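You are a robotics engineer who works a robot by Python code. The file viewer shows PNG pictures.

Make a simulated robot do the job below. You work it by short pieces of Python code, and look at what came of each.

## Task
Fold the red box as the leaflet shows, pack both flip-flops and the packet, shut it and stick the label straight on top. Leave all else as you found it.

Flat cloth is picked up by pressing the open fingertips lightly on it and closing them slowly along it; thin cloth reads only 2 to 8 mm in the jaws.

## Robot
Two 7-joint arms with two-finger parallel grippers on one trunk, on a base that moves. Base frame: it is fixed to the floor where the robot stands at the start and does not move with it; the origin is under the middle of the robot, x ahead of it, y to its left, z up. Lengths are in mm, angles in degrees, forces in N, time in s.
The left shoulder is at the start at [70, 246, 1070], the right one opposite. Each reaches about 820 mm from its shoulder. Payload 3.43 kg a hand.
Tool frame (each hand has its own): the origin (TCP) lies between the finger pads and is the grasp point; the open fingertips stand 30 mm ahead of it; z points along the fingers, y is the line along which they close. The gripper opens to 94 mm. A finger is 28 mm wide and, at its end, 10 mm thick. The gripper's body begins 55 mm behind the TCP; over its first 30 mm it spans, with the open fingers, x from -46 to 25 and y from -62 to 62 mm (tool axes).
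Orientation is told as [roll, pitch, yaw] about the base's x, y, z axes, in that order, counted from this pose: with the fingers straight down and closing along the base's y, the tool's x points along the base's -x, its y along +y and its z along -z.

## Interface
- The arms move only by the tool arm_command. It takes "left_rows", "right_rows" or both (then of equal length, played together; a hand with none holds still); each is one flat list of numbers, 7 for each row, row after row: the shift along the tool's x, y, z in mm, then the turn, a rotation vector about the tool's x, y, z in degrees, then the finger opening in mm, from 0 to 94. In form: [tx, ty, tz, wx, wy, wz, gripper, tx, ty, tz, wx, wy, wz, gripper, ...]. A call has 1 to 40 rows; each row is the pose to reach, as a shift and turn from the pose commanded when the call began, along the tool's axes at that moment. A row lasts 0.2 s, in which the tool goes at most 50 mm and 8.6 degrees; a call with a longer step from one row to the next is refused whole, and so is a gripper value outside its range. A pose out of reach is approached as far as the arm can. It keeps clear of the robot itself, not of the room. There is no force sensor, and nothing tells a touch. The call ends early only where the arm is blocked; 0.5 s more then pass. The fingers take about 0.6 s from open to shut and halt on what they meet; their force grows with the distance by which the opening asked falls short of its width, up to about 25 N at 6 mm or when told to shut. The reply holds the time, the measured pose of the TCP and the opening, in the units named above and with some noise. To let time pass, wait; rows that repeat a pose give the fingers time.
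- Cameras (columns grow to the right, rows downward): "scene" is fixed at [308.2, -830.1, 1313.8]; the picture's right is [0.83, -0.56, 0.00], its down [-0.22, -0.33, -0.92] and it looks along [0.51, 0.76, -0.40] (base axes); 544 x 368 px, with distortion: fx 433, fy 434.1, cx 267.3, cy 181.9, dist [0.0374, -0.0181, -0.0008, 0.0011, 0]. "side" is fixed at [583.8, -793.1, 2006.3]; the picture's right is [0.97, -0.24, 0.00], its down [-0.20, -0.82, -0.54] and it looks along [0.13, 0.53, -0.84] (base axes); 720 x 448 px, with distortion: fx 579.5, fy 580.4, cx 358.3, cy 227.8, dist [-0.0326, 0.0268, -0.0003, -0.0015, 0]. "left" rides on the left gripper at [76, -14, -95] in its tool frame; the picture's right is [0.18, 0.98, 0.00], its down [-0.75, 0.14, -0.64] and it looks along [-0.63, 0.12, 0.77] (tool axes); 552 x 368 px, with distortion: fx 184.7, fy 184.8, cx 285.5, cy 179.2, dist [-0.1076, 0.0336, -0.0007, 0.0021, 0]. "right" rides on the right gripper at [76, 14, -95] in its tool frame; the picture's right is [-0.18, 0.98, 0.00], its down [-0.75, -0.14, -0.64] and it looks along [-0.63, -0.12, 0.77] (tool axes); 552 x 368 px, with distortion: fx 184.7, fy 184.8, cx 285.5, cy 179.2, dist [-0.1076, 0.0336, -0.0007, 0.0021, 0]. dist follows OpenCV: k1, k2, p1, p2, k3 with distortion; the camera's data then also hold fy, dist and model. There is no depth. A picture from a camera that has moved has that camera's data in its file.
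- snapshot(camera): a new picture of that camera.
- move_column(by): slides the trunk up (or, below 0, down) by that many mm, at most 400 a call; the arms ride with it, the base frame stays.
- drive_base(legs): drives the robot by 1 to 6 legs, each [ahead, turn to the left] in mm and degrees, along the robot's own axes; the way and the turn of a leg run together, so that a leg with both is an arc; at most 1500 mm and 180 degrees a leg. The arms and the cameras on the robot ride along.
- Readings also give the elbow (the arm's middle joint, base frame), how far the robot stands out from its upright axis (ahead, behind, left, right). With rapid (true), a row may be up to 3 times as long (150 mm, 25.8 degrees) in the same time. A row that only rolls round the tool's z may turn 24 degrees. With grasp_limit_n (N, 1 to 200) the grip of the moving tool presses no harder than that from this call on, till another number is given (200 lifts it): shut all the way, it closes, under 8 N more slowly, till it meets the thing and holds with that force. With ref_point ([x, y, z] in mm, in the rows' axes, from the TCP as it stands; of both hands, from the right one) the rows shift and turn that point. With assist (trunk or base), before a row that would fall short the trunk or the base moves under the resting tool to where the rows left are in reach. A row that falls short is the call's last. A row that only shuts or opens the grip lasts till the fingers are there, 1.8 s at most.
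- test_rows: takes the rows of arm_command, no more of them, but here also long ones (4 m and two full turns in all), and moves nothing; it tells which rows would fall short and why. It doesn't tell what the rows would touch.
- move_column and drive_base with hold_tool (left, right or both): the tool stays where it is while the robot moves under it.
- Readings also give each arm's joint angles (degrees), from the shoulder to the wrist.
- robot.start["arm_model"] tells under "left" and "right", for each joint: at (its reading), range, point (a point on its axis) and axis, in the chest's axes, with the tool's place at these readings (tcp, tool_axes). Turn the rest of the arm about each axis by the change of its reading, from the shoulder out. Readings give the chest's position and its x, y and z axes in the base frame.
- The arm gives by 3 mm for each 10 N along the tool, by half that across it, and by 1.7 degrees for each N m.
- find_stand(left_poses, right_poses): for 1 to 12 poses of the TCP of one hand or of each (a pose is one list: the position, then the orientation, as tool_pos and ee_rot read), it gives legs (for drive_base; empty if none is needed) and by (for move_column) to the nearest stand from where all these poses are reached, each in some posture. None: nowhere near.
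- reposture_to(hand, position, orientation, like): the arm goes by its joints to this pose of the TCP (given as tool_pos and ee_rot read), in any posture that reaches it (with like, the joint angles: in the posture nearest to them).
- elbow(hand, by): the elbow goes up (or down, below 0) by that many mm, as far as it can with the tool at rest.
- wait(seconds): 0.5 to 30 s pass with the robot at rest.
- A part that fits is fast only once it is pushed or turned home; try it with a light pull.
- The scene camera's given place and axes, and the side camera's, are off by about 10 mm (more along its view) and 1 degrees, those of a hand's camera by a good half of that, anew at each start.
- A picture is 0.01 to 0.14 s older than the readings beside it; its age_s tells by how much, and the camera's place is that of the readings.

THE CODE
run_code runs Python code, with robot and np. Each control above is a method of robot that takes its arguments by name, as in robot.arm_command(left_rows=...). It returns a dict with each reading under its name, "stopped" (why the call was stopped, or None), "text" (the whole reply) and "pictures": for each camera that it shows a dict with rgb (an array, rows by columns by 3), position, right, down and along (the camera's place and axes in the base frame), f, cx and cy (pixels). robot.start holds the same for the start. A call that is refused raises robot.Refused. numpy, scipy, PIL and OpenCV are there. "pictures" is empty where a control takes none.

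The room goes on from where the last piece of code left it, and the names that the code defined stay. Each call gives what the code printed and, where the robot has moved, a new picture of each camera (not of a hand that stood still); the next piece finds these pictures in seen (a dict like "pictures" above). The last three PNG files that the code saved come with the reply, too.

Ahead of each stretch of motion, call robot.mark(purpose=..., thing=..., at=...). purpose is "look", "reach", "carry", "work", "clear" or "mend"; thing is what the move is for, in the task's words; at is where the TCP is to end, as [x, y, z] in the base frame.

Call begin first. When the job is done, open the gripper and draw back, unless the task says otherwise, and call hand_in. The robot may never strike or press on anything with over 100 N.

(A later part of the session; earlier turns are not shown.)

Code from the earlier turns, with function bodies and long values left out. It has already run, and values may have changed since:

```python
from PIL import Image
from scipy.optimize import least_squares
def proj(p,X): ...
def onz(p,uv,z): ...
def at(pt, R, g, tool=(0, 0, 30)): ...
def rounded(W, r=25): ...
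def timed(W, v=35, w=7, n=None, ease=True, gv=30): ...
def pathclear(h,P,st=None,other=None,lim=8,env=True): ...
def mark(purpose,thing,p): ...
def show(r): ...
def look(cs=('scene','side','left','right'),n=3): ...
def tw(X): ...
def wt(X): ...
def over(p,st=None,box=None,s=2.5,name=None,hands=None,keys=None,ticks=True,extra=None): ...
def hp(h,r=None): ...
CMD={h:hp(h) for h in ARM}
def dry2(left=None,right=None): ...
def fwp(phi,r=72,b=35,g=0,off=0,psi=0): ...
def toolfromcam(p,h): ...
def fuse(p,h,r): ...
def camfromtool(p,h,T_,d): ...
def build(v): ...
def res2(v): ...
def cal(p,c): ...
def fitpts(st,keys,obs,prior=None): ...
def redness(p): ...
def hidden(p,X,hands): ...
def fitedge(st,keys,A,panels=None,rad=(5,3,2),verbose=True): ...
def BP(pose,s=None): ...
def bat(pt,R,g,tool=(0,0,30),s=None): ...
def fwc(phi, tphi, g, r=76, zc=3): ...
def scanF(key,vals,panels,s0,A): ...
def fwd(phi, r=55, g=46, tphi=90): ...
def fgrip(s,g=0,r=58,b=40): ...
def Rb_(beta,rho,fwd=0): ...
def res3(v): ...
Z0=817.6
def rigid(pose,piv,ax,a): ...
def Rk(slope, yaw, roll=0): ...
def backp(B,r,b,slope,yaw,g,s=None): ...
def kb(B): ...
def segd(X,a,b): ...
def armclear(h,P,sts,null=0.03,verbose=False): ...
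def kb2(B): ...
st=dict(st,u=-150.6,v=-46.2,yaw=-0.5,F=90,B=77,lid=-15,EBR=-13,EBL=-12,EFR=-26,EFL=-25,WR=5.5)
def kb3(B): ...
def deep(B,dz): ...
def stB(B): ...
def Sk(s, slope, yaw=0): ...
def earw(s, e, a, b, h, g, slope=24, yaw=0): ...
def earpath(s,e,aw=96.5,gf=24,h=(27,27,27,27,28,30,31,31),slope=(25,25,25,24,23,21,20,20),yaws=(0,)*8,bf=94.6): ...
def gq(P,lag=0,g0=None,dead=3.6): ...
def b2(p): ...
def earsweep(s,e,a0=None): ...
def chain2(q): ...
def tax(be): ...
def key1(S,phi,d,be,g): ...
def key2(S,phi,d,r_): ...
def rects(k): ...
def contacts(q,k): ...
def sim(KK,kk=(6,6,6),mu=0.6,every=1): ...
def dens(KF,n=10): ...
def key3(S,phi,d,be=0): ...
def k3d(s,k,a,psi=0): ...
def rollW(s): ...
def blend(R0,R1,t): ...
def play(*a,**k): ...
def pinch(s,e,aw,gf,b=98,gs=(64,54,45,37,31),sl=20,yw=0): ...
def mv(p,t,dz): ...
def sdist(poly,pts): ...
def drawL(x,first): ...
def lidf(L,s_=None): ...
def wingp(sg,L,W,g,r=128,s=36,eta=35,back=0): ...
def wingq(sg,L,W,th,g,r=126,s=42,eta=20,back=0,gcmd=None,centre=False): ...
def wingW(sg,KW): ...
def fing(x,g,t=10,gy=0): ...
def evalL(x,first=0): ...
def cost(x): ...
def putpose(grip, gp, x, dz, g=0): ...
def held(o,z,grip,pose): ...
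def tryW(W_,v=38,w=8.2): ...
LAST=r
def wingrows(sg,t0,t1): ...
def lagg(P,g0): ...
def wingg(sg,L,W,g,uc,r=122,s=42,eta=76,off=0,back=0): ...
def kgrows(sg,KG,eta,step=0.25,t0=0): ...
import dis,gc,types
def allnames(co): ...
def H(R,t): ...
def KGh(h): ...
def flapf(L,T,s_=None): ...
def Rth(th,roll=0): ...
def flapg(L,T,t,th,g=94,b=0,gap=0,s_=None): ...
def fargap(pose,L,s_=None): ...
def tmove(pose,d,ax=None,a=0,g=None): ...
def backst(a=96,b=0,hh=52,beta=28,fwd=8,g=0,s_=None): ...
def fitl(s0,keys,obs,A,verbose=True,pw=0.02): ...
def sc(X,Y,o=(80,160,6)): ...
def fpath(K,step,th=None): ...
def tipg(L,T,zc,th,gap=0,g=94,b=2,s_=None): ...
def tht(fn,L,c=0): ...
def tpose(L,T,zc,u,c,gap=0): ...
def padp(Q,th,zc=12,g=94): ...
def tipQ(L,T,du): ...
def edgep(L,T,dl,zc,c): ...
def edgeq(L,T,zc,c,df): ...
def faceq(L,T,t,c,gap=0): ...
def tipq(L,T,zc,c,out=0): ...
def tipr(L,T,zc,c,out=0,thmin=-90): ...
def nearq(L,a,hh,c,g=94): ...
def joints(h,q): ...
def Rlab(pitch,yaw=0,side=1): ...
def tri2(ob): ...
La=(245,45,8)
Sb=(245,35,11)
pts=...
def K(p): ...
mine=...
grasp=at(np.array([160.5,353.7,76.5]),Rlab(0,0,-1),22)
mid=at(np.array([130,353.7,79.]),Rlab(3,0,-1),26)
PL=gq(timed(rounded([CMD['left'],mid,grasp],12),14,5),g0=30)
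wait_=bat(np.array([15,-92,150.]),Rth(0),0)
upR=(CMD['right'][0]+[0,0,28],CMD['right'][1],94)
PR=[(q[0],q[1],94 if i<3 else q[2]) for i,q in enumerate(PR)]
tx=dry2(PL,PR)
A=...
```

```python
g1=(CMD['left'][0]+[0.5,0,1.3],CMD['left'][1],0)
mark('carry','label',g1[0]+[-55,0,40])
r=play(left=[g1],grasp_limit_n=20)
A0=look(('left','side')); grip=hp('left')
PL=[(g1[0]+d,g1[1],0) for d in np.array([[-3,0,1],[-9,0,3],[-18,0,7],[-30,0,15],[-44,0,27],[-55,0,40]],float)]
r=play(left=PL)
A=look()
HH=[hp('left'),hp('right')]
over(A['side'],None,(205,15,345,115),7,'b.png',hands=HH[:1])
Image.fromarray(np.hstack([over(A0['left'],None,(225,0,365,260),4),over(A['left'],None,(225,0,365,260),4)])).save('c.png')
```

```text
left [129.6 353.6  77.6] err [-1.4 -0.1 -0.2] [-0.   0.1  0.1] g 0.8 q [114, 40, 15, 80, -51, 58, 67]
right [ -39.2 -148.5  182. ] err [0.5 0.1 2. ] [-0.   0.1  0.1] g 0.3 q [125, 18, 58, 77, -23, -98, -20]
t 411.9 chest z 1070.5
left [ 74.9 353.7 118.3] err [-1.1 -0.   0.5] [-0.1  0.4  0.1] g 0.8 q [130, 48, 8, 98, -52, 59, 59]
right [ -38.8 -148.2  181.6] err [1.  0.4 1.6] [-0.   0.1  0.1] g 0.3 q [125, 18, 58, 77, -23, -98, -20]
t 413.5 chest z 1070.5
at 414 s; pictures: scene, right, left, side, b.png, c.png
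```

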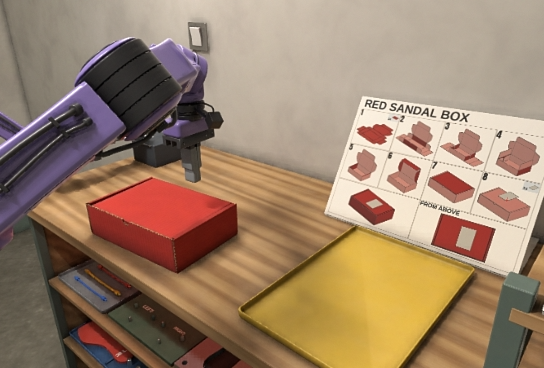

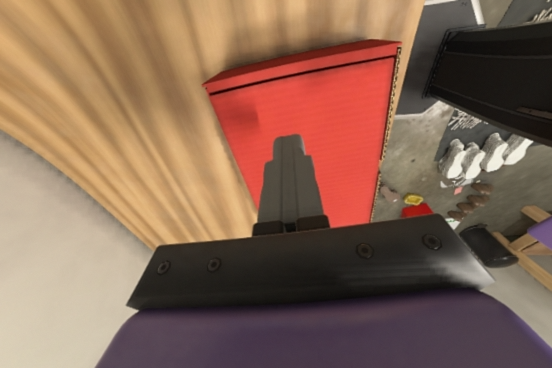

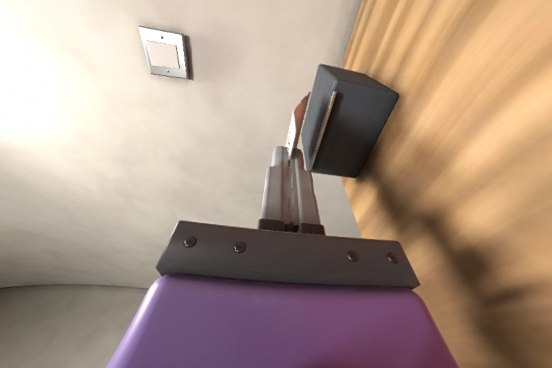

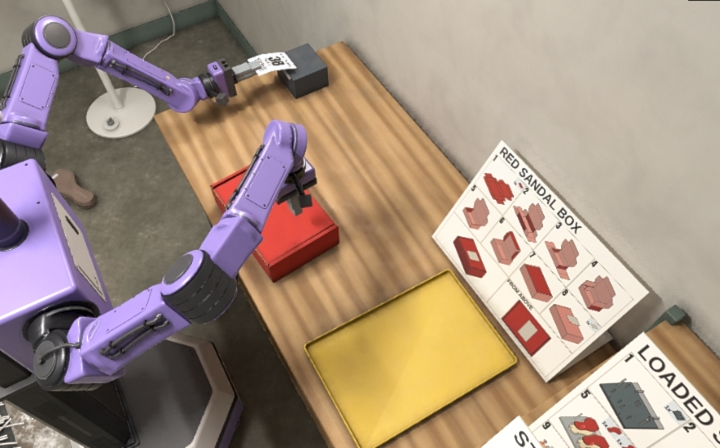

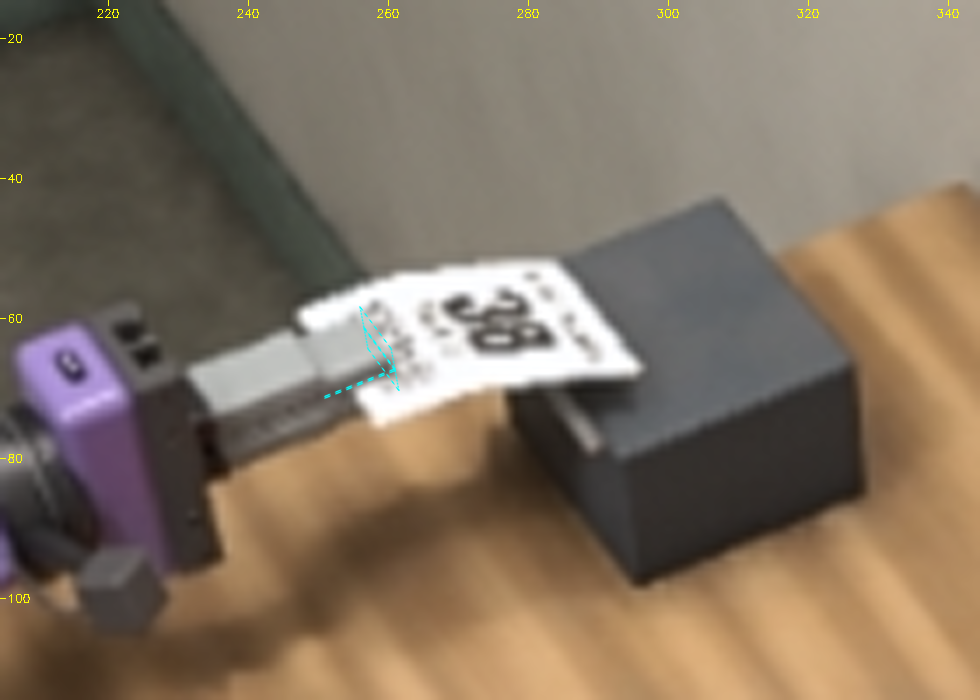

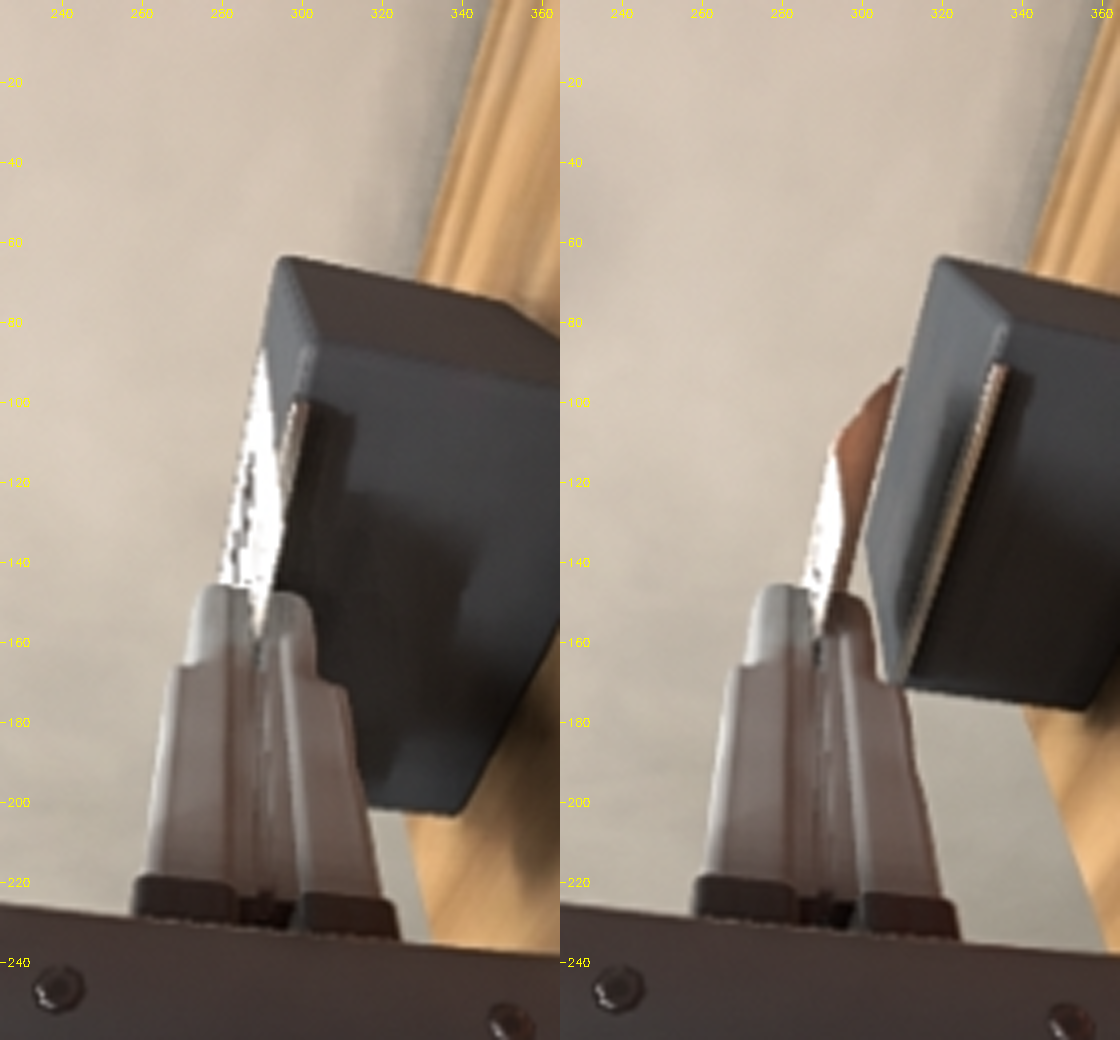

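```python
Sb=(205,15,7); La=(225-140,0,4)
pts={'far right':((902,369),(646,370)),'near right':((845,525),(379,428))}
p,R,g=hp('left')
for k,(a,b) in pts.items():
    X,e=tri2([('left',sc(*a,La)),('side',sc(*b,Sb))]); print(k,np.round(X,1),e,np.round((X-p)@R,1))
for k,uv,hh in (('far left',(556,258),97),('near left',(296,311),118)): X=wt(onz(A['side'],np.array([sc(*uv,Sb)]),Z0+hh))[0]; print(k,np.round(X,1),np.round((X-p)@R,1))
over(A['right'],None,(190,20,420,240),4.5,'a.png')
over(A['side'],None,(200,135,350,290),6,'b.png')
over(A['scene'],None,(55,160,250,285),5.5,'c.png')
```

```text
far right [199.3 317.8  93.7] [ 0.3 -0.2 -0.3 -0.8] [ 36.1  23.8 124.5]
near right [ 85.8 316.3 117.5] [ 0.1 -0.1 -0.4 -0.5] [37.4  0.8 10.9]
far left [196.6 388.6  97. ] [-34.8  20.4 121.9]
near left [ 86.2 390.8 118. ] [-37.1   0.2  11.4]
at 414 s; pictures: a.png, b.png, c.png
```

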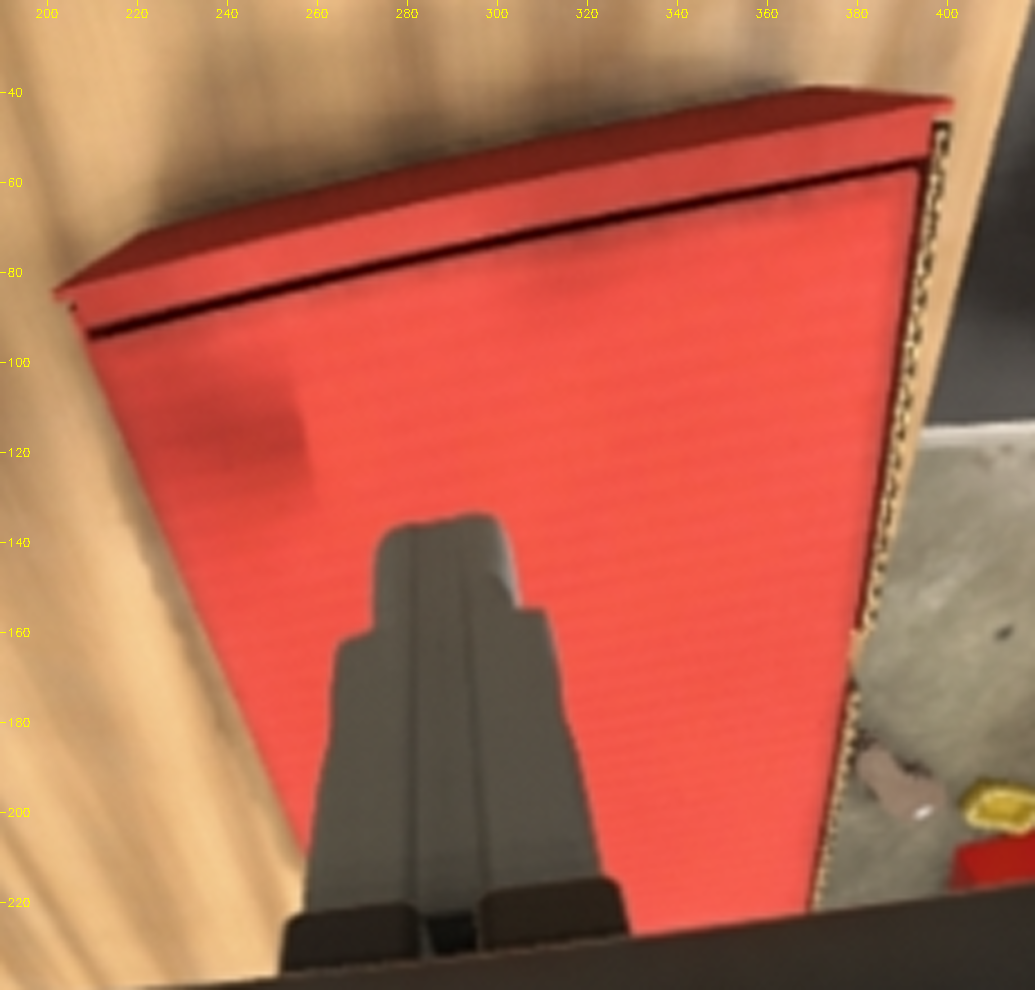

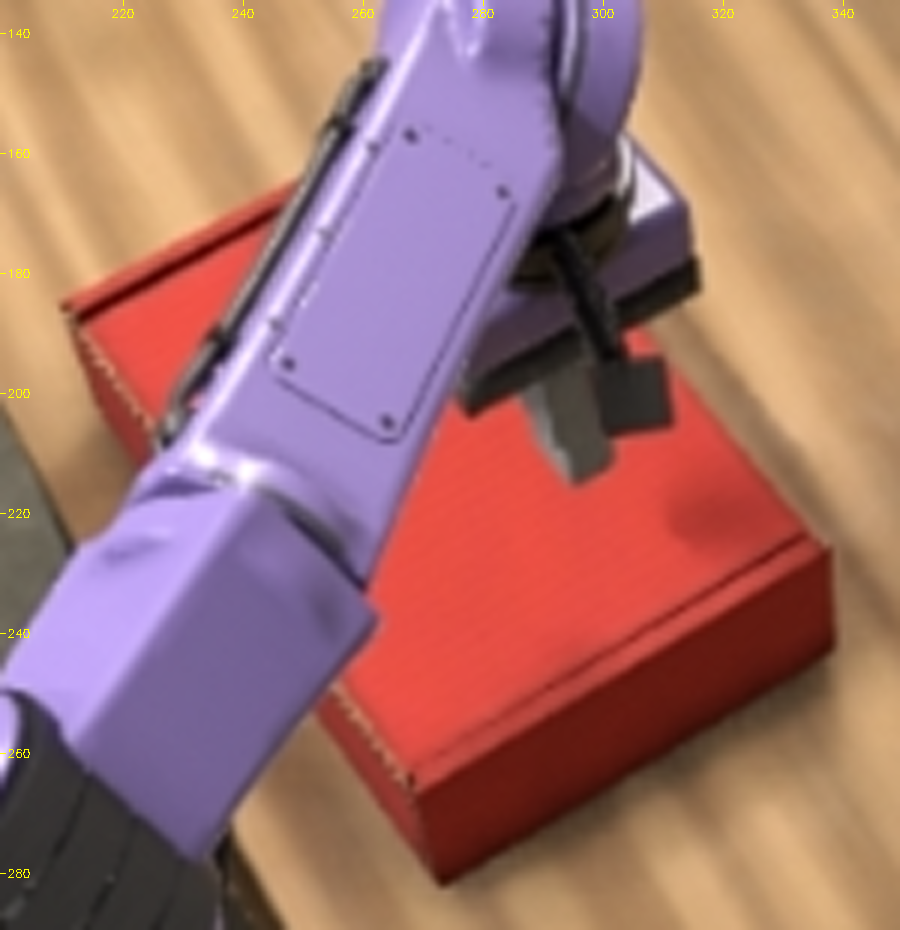

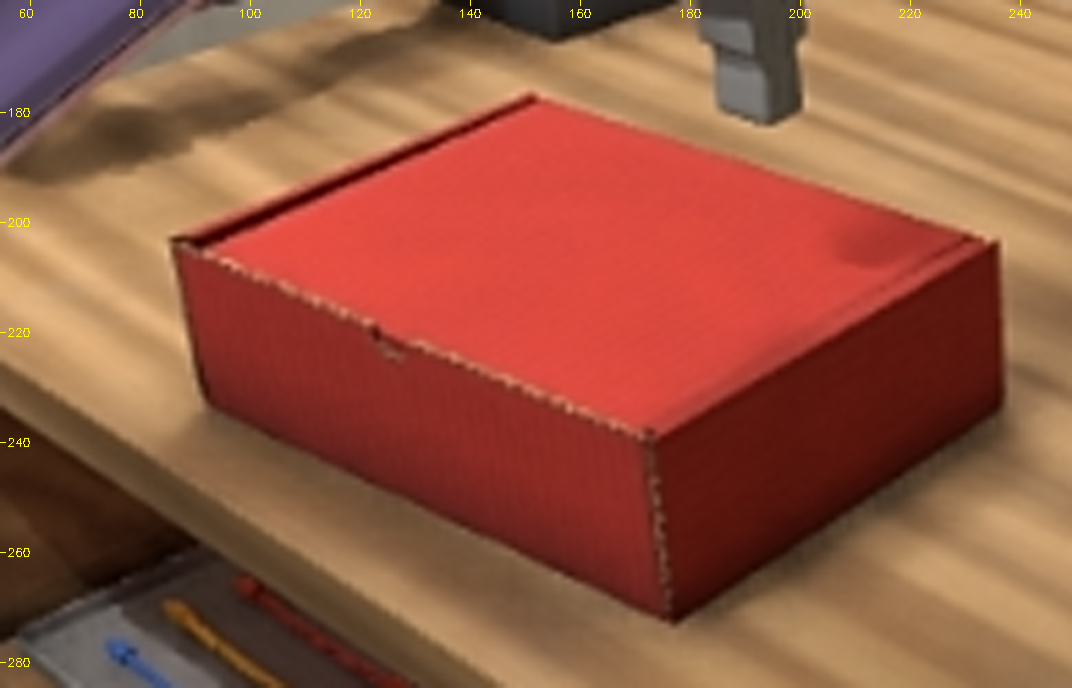

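```python
Ra=(190,20,4.5); Sb=(200,135,6); Ca=(55,160,5.5)
top=77.4
obs=[('right',sc(52,292,Ra),'base',(90.5,-138.2,top),None),('right',sc(955,101,Ra),'base',(-90.5,-138.2,top),None),
 ('right',sc(300,850,Ra),'base',(91.3,-134,76),(91.3,134,76)),('right',sc(160,515,Ra),'base',(91.3,-134,76),(91.3,134,76)),
 ('right',sc(820,900,Ra),'base',(-91,-134,75),(-91,134,75)),('right',sc(905,400,Ra),'base',(-91,-134,75),(-91,134,75)),
 ('side',sc(442,886,Sb),'base',(-91.5,-138,-1),None),('side',sc(837,649,Sb),'base',(91.5,-138,-1),None),('side',sc(831,550,Sb),'base',(90.5,-138.2,top),None),('side',sc(60,305,Sb),'base',(-90.5,138.2,top),None),('side',sc(417,794,Sb),'base',(-90.5,-138.2,top),None),
 ('scene',sc(673,624,Ca),'base',(-91.5,-138,-1),None),('scene',sc(1007,405,Ca),'base',(91.5,-138,-1),None),('scene',sc(1000,242,Ca),'base',(90.5,-138.2,top),None),('scene',sc(169,239,Ca),'base',(-90.5,138.2,top),None),('scene',sc(532,92,Ca),'base',(90.5,138.2,top),None),('scene',sc(204,400,Ca),'base',(-92,137,-1),None)]
s2=fitl(st,['u','v','yaw'],obs,A); s3=fitl(st,['u','v','yaw'],obs[:6],A); s4=fitl(st,['u','v','yaw'],obs[6:],A)
st.update({k:s2[k] for k in ('u','v','yaw')})
hover=bat(np.array([-36,0,124.]),Rlab(1,0,-1),0)
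P0=CMD['left']
PL=timed(rounded([P0,(P0[0]+[-70,-60,28],P0[1],0),(hover[0]+[0,70,25],hover[1],0),hover],40),34,6)
pathclear('left',PL,st,hp('right'),lim=40)
tx=dry2(PL); print(len(PL),tx)
if tx.startswith('every'):
    mark('carry','label',PL[-1][0])
    r=play(left=PL)
    A=look()
    HH=[hp('left'),hp('right')]
    LB=[BP((np.array([a,b,78.4]),np.eye(3),0))[0] for a,b in ((58,38),(58,-38),(-58,-38),(-58,38),(58,38))]
    over(A['right'],None,(190,20,420,240),4.5,'a.png',extra=[LB])
    over(A['scene'],None,(55,130,250,285),5.5,'b.png',extra=[LB])
    over(A['left'],None,(225,0,425,260),4,'c.png',extra=[LB])
```

```text
{'u': -63.7, 'v': -58.7, 'yaw': 4.9} [[2.5, -0.7], [-1.8, -0.6], [1.0], [-0.5], [-1.0], [-1.1], [-0.0, 0.6], [-1.0, 0.5], [-1.6, -0.5], [0.7, -0.1], [-0.2, -0.8], [-0.1, 0.6], [-1.4, 0.7], [-2.0, -0.5], [0.9, -0.3], [-1.2, 0.0], [0.5, 1.7]]
{'u': -64.4, 'v': -58.3, 'yaw': 4.9} [[3.3, -0.4], [-1.0, -0.1], [1.4], [0.0], [-0.6], [-0.5]]
{'u': -62.9, 'v': -59.4, 'yaw': 4.9} [[0.4, 0.7], [-0.6, 0.6], [-1.2, -0.4], [1.1, -0.1], [0.3, -0.7], [0.5, 0.5], [-1.0, 0.7], [-1.5, -0.6], [1.4, -0.3], [-0.7, -0.0], [1.1, 1.6]]
left 16 clear: body/PL 9.0@9, body/IL 9.0@9, body/SL 9.1@9, body/F 10.3@9, body/lid 10.5@10, body/WL 10.5@10, body/T 10.6@10, body/EFL 12.3@9, fin+/lid 31.3@15, fin+/T 31.9@15, fin+/F 32.0@15, wrist/SL 32.6@8, wrist/F 34.0@8, wrist/PL 34.0@8, wrist/IL 35.5@8, wrist/EFL 35.7@8, tip+/lid 36.7@15, wrist/lid 37.4@8, wrist/T 39.1@8
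16 every row is in reach
left [-130.1  -64.7  124.7] err [-0.7 -0.4  0.2] [-0.2 -0.  -0.1] g 0.8 q [122, -8, 50, 120, -13, 132, 7]
right [ -38.8 -148.2  181.7] err [1.  0.4 1.7] [-0.   0.1  0.1] g 0.3 q [125, 18, 58, 77, -23, -98, -20]
t 417.3 chest z 1070.5
at 417 s; pictures: scene, left, side, a.png, b.png, c.png
```

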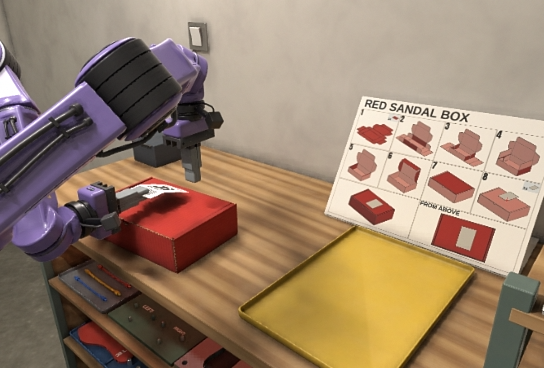

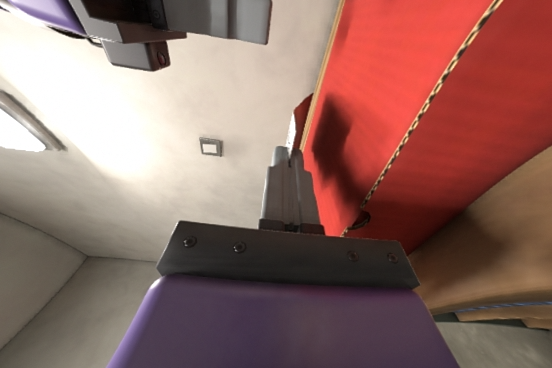

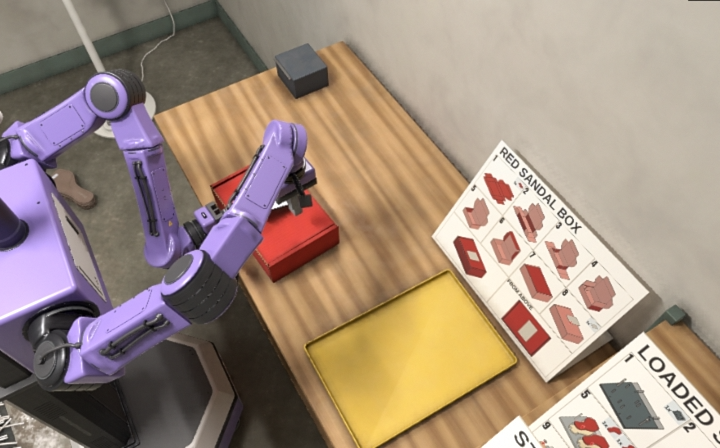

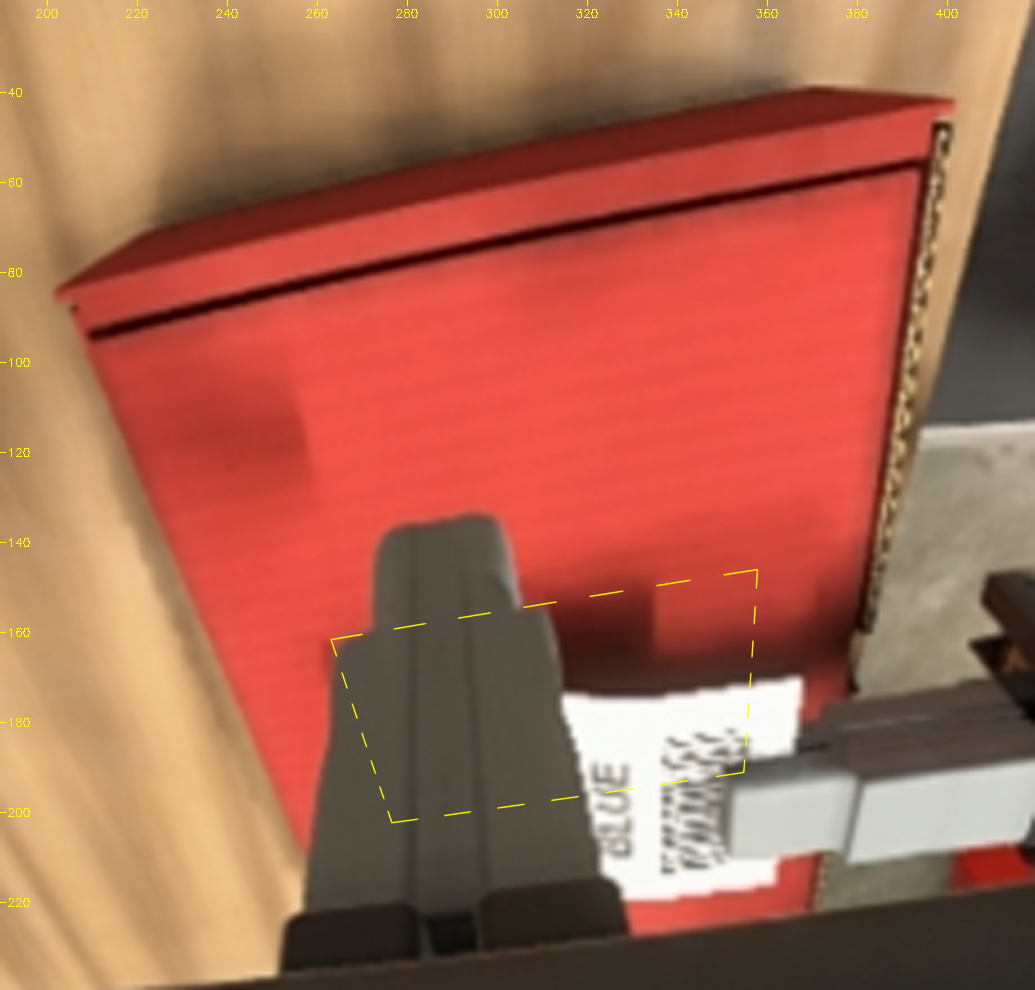

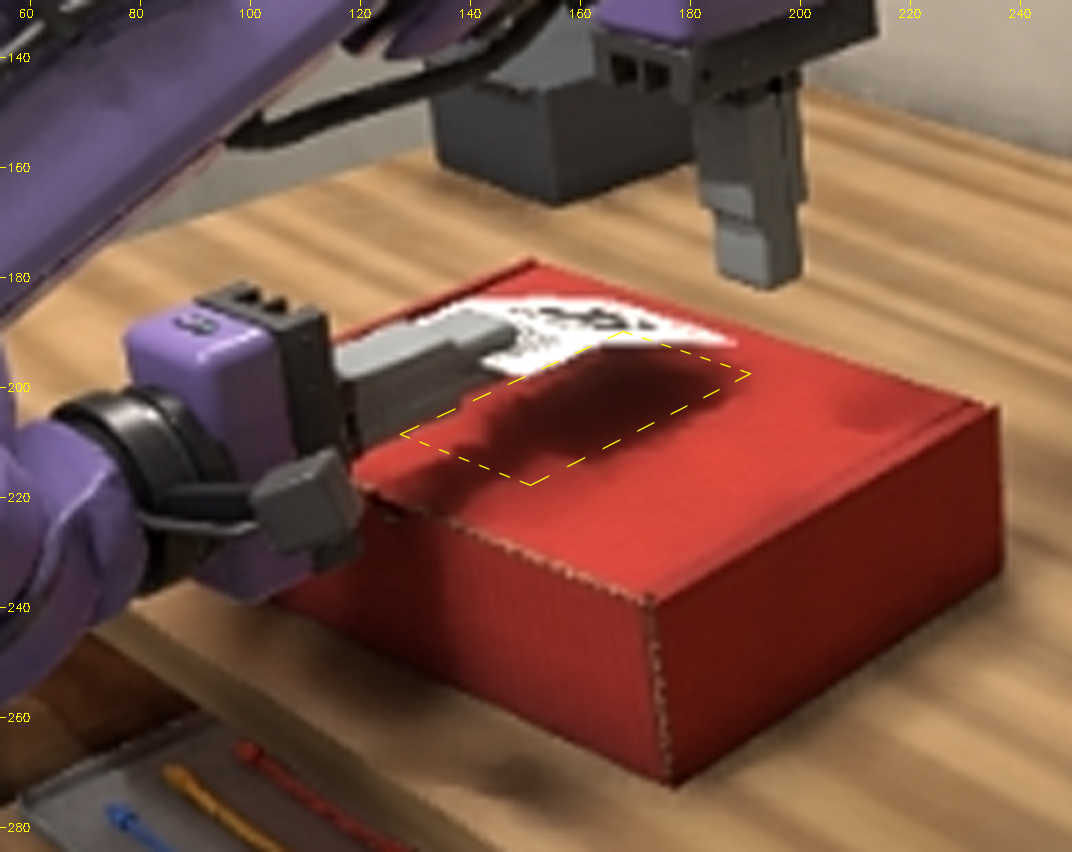

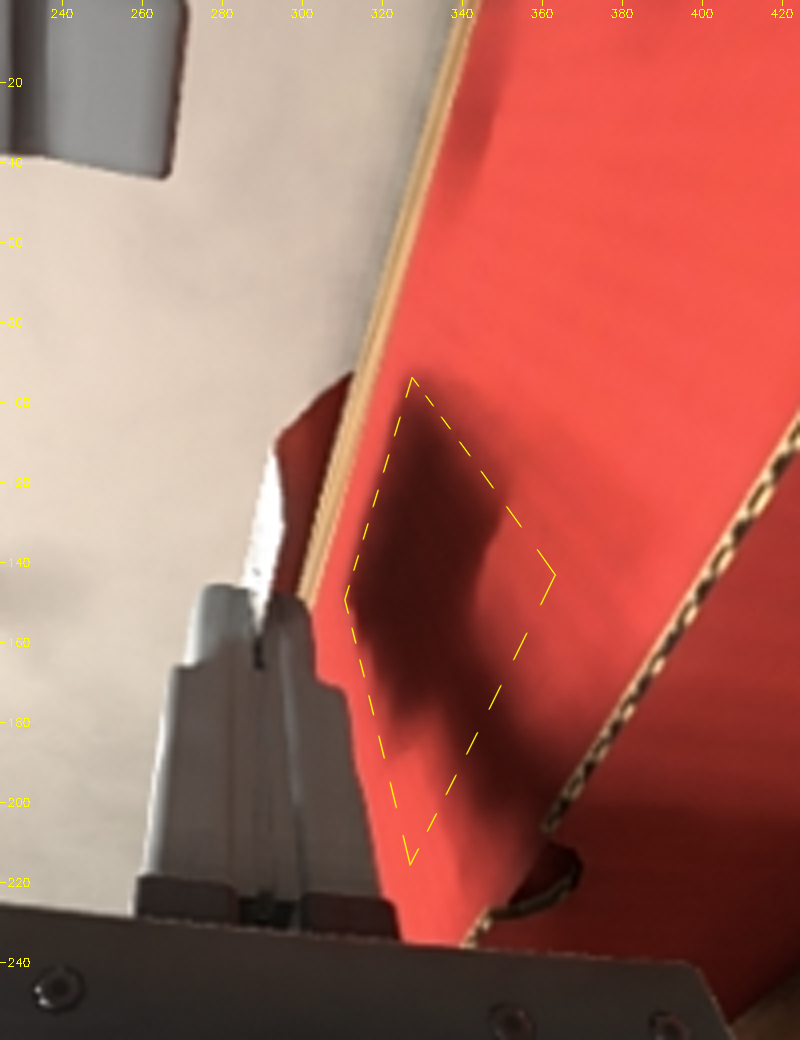

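```python
La=(225,0,4); Ca=(55,130,5.5)
for k,ob in {'near right':[('right',sc(803,678,Ra)),('left',sc(285,527,La)),('scene',sc(500,376,Ca))],'far right':[('left',sc(354,372,La)),('scene',sc(739,345,Ca))],
             'notch right':[('right',sc(862,630,Ra)),('left',sc(546,834,La))],'notch left':[('right',sc(850,682,Ra)),('left',sc(490,914,La))]}.items():
    X,e=tri2(ob); print(k,np.round(b2(X),1),e)
for k,uv in (('near right',(803,678)),('near left',(777,883))): print(k,np.round(b2(wt(onz(A['right'],np.array([sc(*uv,Ra)]),Z0+124.7))[0]),1))
p,R,g=hp('left'); print('tip',np.round(b2(p+30*R[:,2]),1),'yaw',np.degrees(np.arctan2(R[1,2],R[0,2])),st['yaw'])
for uv in ((798,420),(560,815),(470,935)): print('front edge',np.round(b2(wt(onz(A['left'],np.array([sc(*uv,La)]),Z0+76))[0]),1))
show(LAST)
```

```text
near right [-55.3 -36.8 123.7] [ 1.   0.3  0.3  0.7  3.4 -0.6]
far right [ 52.5 -37.9  96.1] [ 0.5 -0.1 -0.4 -1. ]
notch right [-89.9 -10.2  78.4] [ 0.4  1.3  0.5 -0.4]
notch left [-89.9  10.7  78.5] [ 1.   2.4  1.1 -0.7]
near right [-53.9 -38.4 124.7]
near left [-54.   35.3 124.7]
tip [-36.7  -0.4 124.2] yaw 4.796508994108166 4.920927487316679
front edge [-85.6 -74.   76. ]
front edge [-87.2 -11.6  76. ]
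front edge [-85.   25.2  76. ]
left [-130.1  -64.7  124.7] rpy [-89.    0.2  94.8] g 0.8 q [122, -8, 50, 120, -13, 132, 7]
right [ -38.8 -148.2  181.7] rpy [ 0.1  0.  94.5] g 0.3 q [125, 18, 58, 77, -23, -98, -20]
t 417.3 stopped None stand [-596.3  -51.2   -1.3 1070.5]
at 417 s; pictures: none, as the robot has not moved
```

```python
def lab(a,hh,pt,g=0,b=0.8): return bat(np.array([a,b,hh]),Rlab(pt,0,-1),g)
PL=[lab(-34,119,1),lab(-31.2,112,1),lab(-31,107.5,1),lab(-33.2,102,3),lab(-35.2,96.5,7),lab(-36.4,92.7,11)]
hovR=bat(np.array([36,0,104.]),Rth(0),0)
PR=timed(rounded([CMD['right'],bat(np.array([34,-20,135.]),Rth(0),0),hovR],20),28,6,n=len(PL))
pathclear('left',PL[-1:],st,hovR,lim=30)
tx=dry2(PL,PR); print(tx)
if tx.startswith('every'):
    mark('carry','label',PL[-1][0])
    r=play(left=PL,right=PR)
    A=look()
    HH=[hp('left'),hp('right')]
    LB=[BP((np.array([a,b,78.4]),np.eye(3),0))[0] for a,b in ((58,38),(58,-38),(-58,-38),(-58,38),(58,38))]
    over(A['right'],None,(170,0,450,240),4,'a.png',extra=[LB])
    over(A['scene'],None,(55,130,250,285),5.5,'b.png',extra=[LB])
    over(A['left'],None,(225,0,425,260),4,'c.png',extra=[LB])
```

```text
left 1 clear: fin+/lid 5.0@0, tip+/lid 5.6@0, fin+/T 9.4@0, fin+/F 9.8@0, tip-/lid 15.4@0, fin-/lid 20.7@0, fin-/T 25.4@0, fin-/F 25.8@0, tip+/T 26.3@0, tip+/F 27.8@0
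every row is in reach
left [-130.5  -63.2   99. ] err [-1.1  0.4  0.6] [-0.2  0.2  0.1] g 0.8 q [116, -2, 53, 121, -9, 125, 6]
right [-28.6 -56.1 133.3] err [-0.8 -0.5 -0.7] [-0. -0. -0.] g 0.3 q [117, 2, 59, 64, -24, -94, -18]
t 418.9 chest z 1071.1
at 419 s; pictures: scene, right, left, side, a.png, b.png, c.png
```

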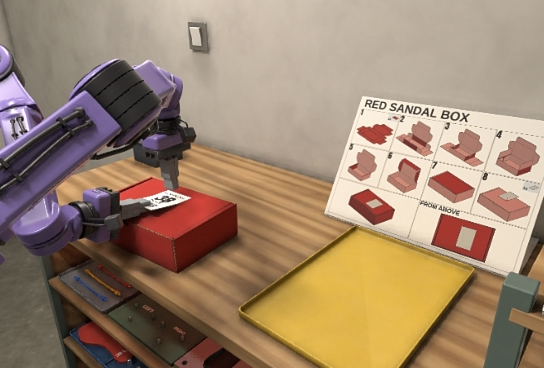

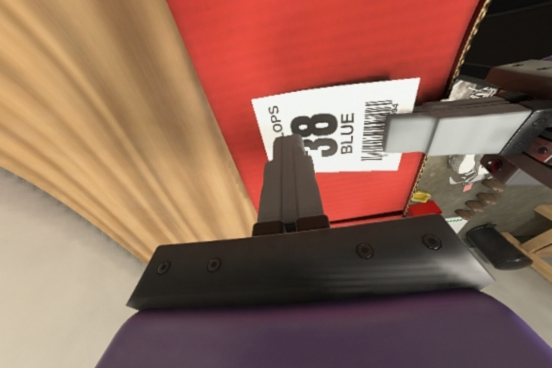

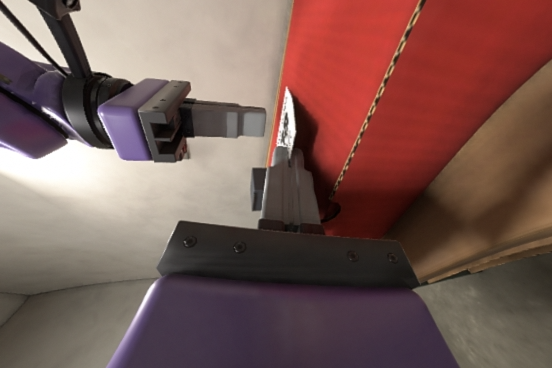

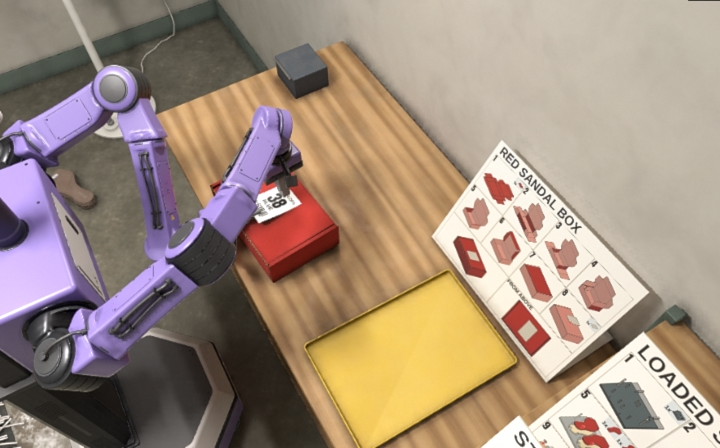

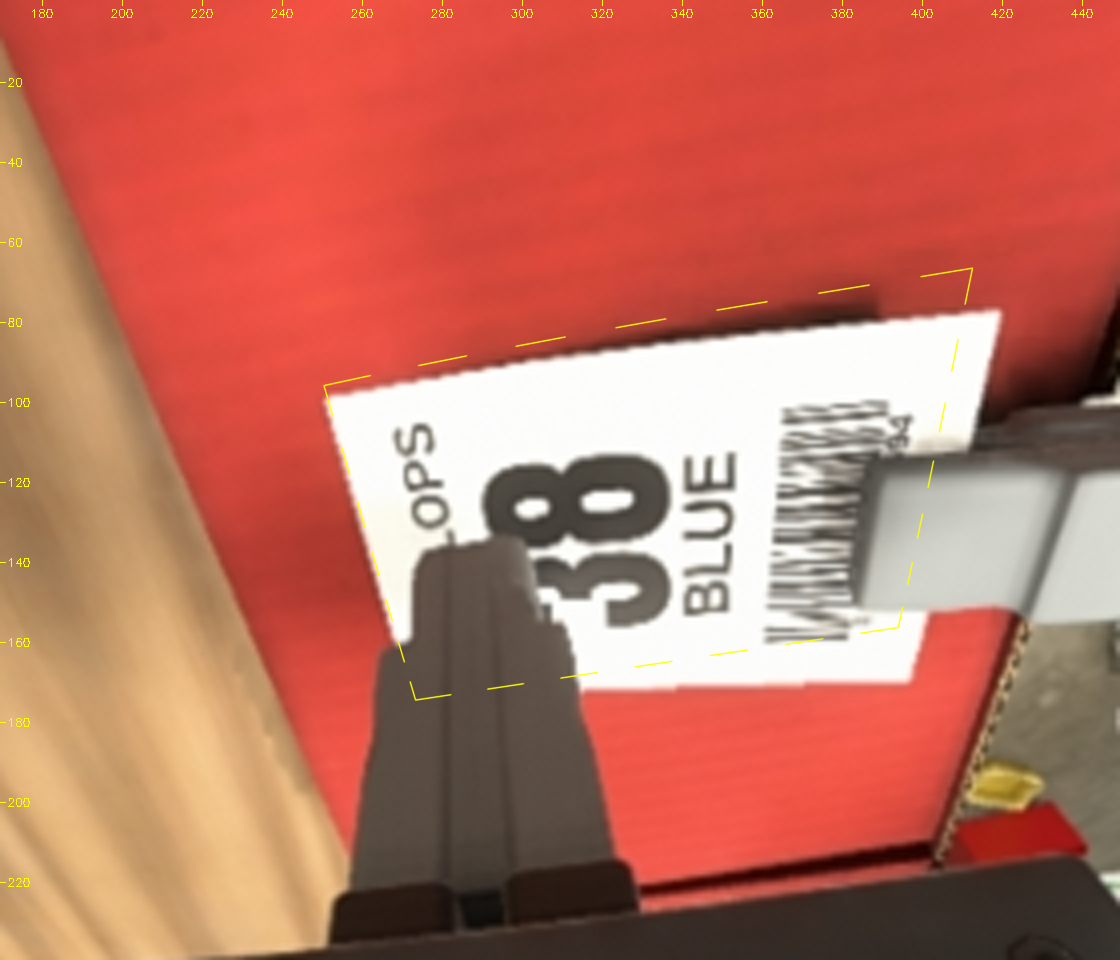

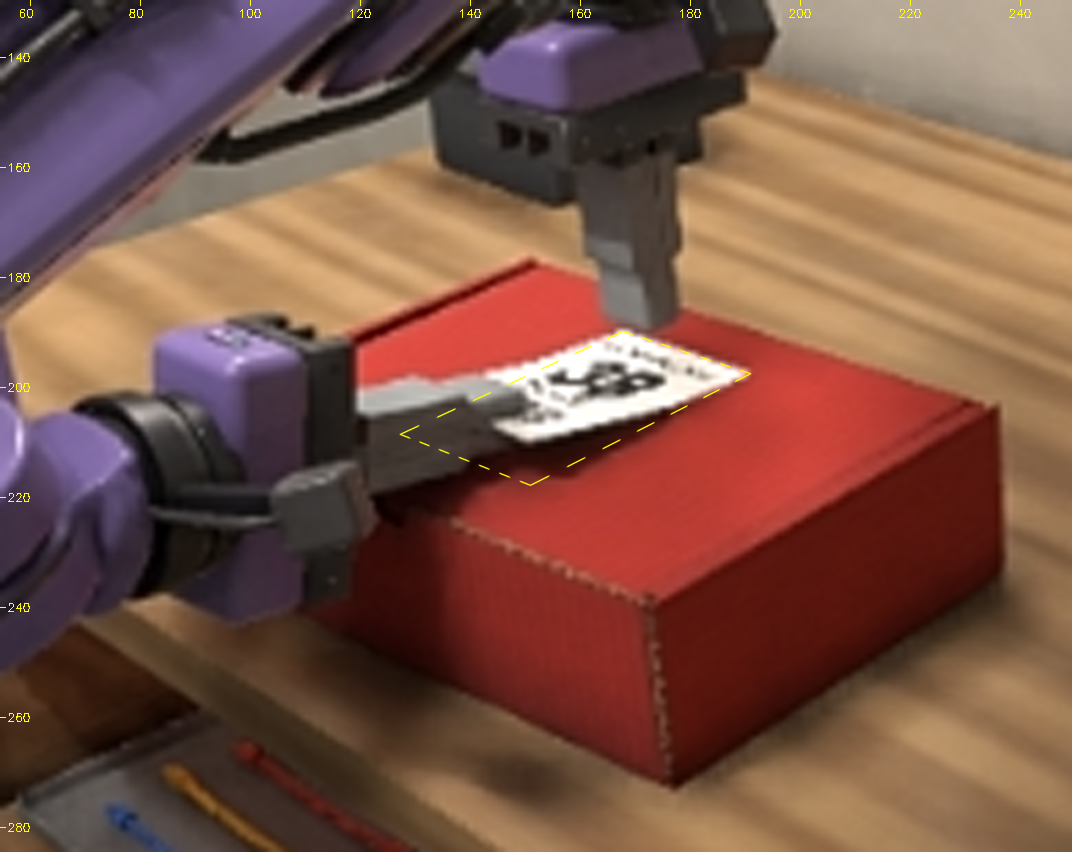

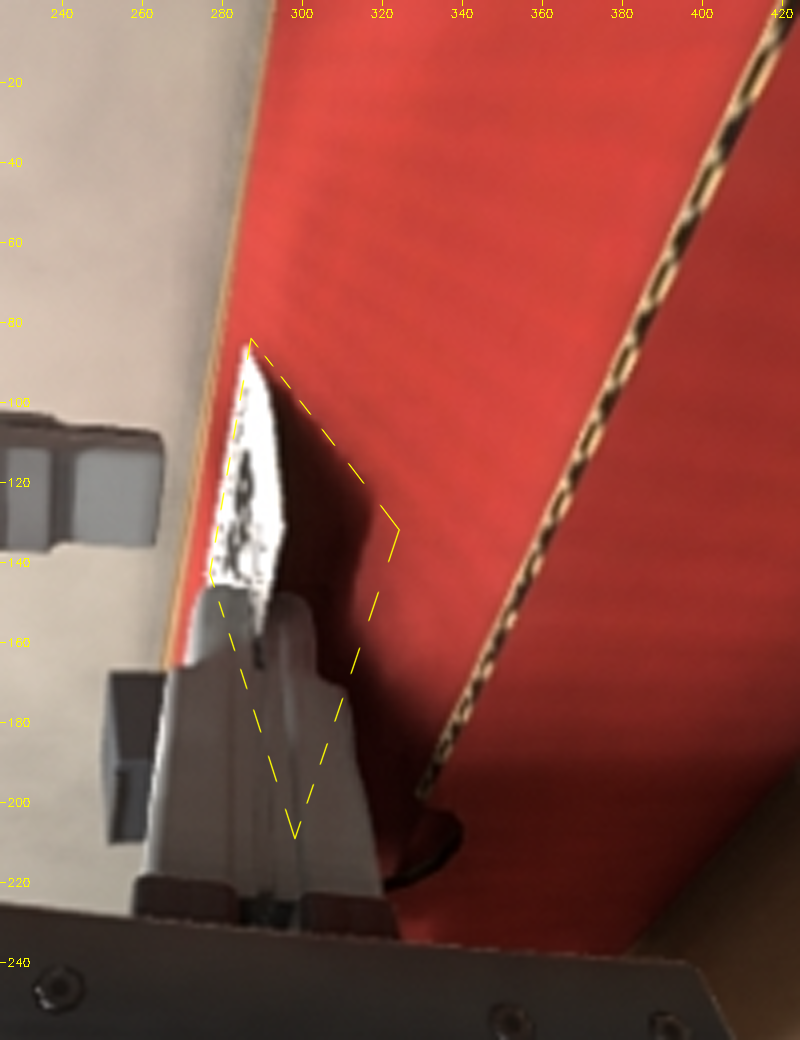

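```python
def dab(a,hh,g=0,b=0.8,th=0): return bat(np.array([a,b,hh]),Rth(th),g)
PR=[dab(39,94),dab(41,86),dab(41,81),dab(41,77.5),dab(41,77.5)]
mark('work','label',PR[-1][0])
r=play(right=PR)
A1=look(('left','right'))
PL=[lab(-36.4,95,11,g=8),lab(-36.4,95.5,11,g=8),lab(-42,96,11,g=8),lab(-52,97,11,g=8),lab(-66,99,11,g=8),lab(-84,106,13,g=8),lab(-98,120,17,g=8)]
print(dry2(PL))
mark('clear','label',PL[-1][0])
r=play(left=PL)
A=look()
over(A['right'],None,(170,0,450,240),4,'a.png',extra=[LB])
over(A['scene'],None,(55,130,250,285),5.5,'b.png',extra=[LB])
Image.fromarray(np.hstack([over(A1['left'],None,(225,40,345,260),4.5),over(A['left'],None,(225,40,345,260),4.5)])).save('c.png')
```

```text
left [-130.4  -63.4   99.1] err [-1.   0.2  0.7] [-0.2  0.1 -0. ] g 0.8 q [116, -2, 53, 121, -9, 125, 6]
right [-23.5 -55.1 110.1] err [-0.5 -0.7  2.6] [-0.1 -0.  -0.1] g 0.3 q [115, 1, 58, 63, -26, -92, -19]
t 420.3 chest z 1069.7
every row is in reach
left [-189.1  -71.1  126.9] err [ 0.9 -2.3 -1.9] [-0.1 -0.1 -0.3] g 8.7 q [121, -1, 63, 129, -1, 130, 2]
right [-23.4 -55.  110. ] err [-0.5 -0.6  2.5] [-0.1 -0.1 -0. ] g 0.3 q [115, 1, 58, 62, -26, -91, -20]
t 422.9 chest z 1069.7
at 423 s; pictures: scene, right, left, side, a.png, b.png, c.png
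```

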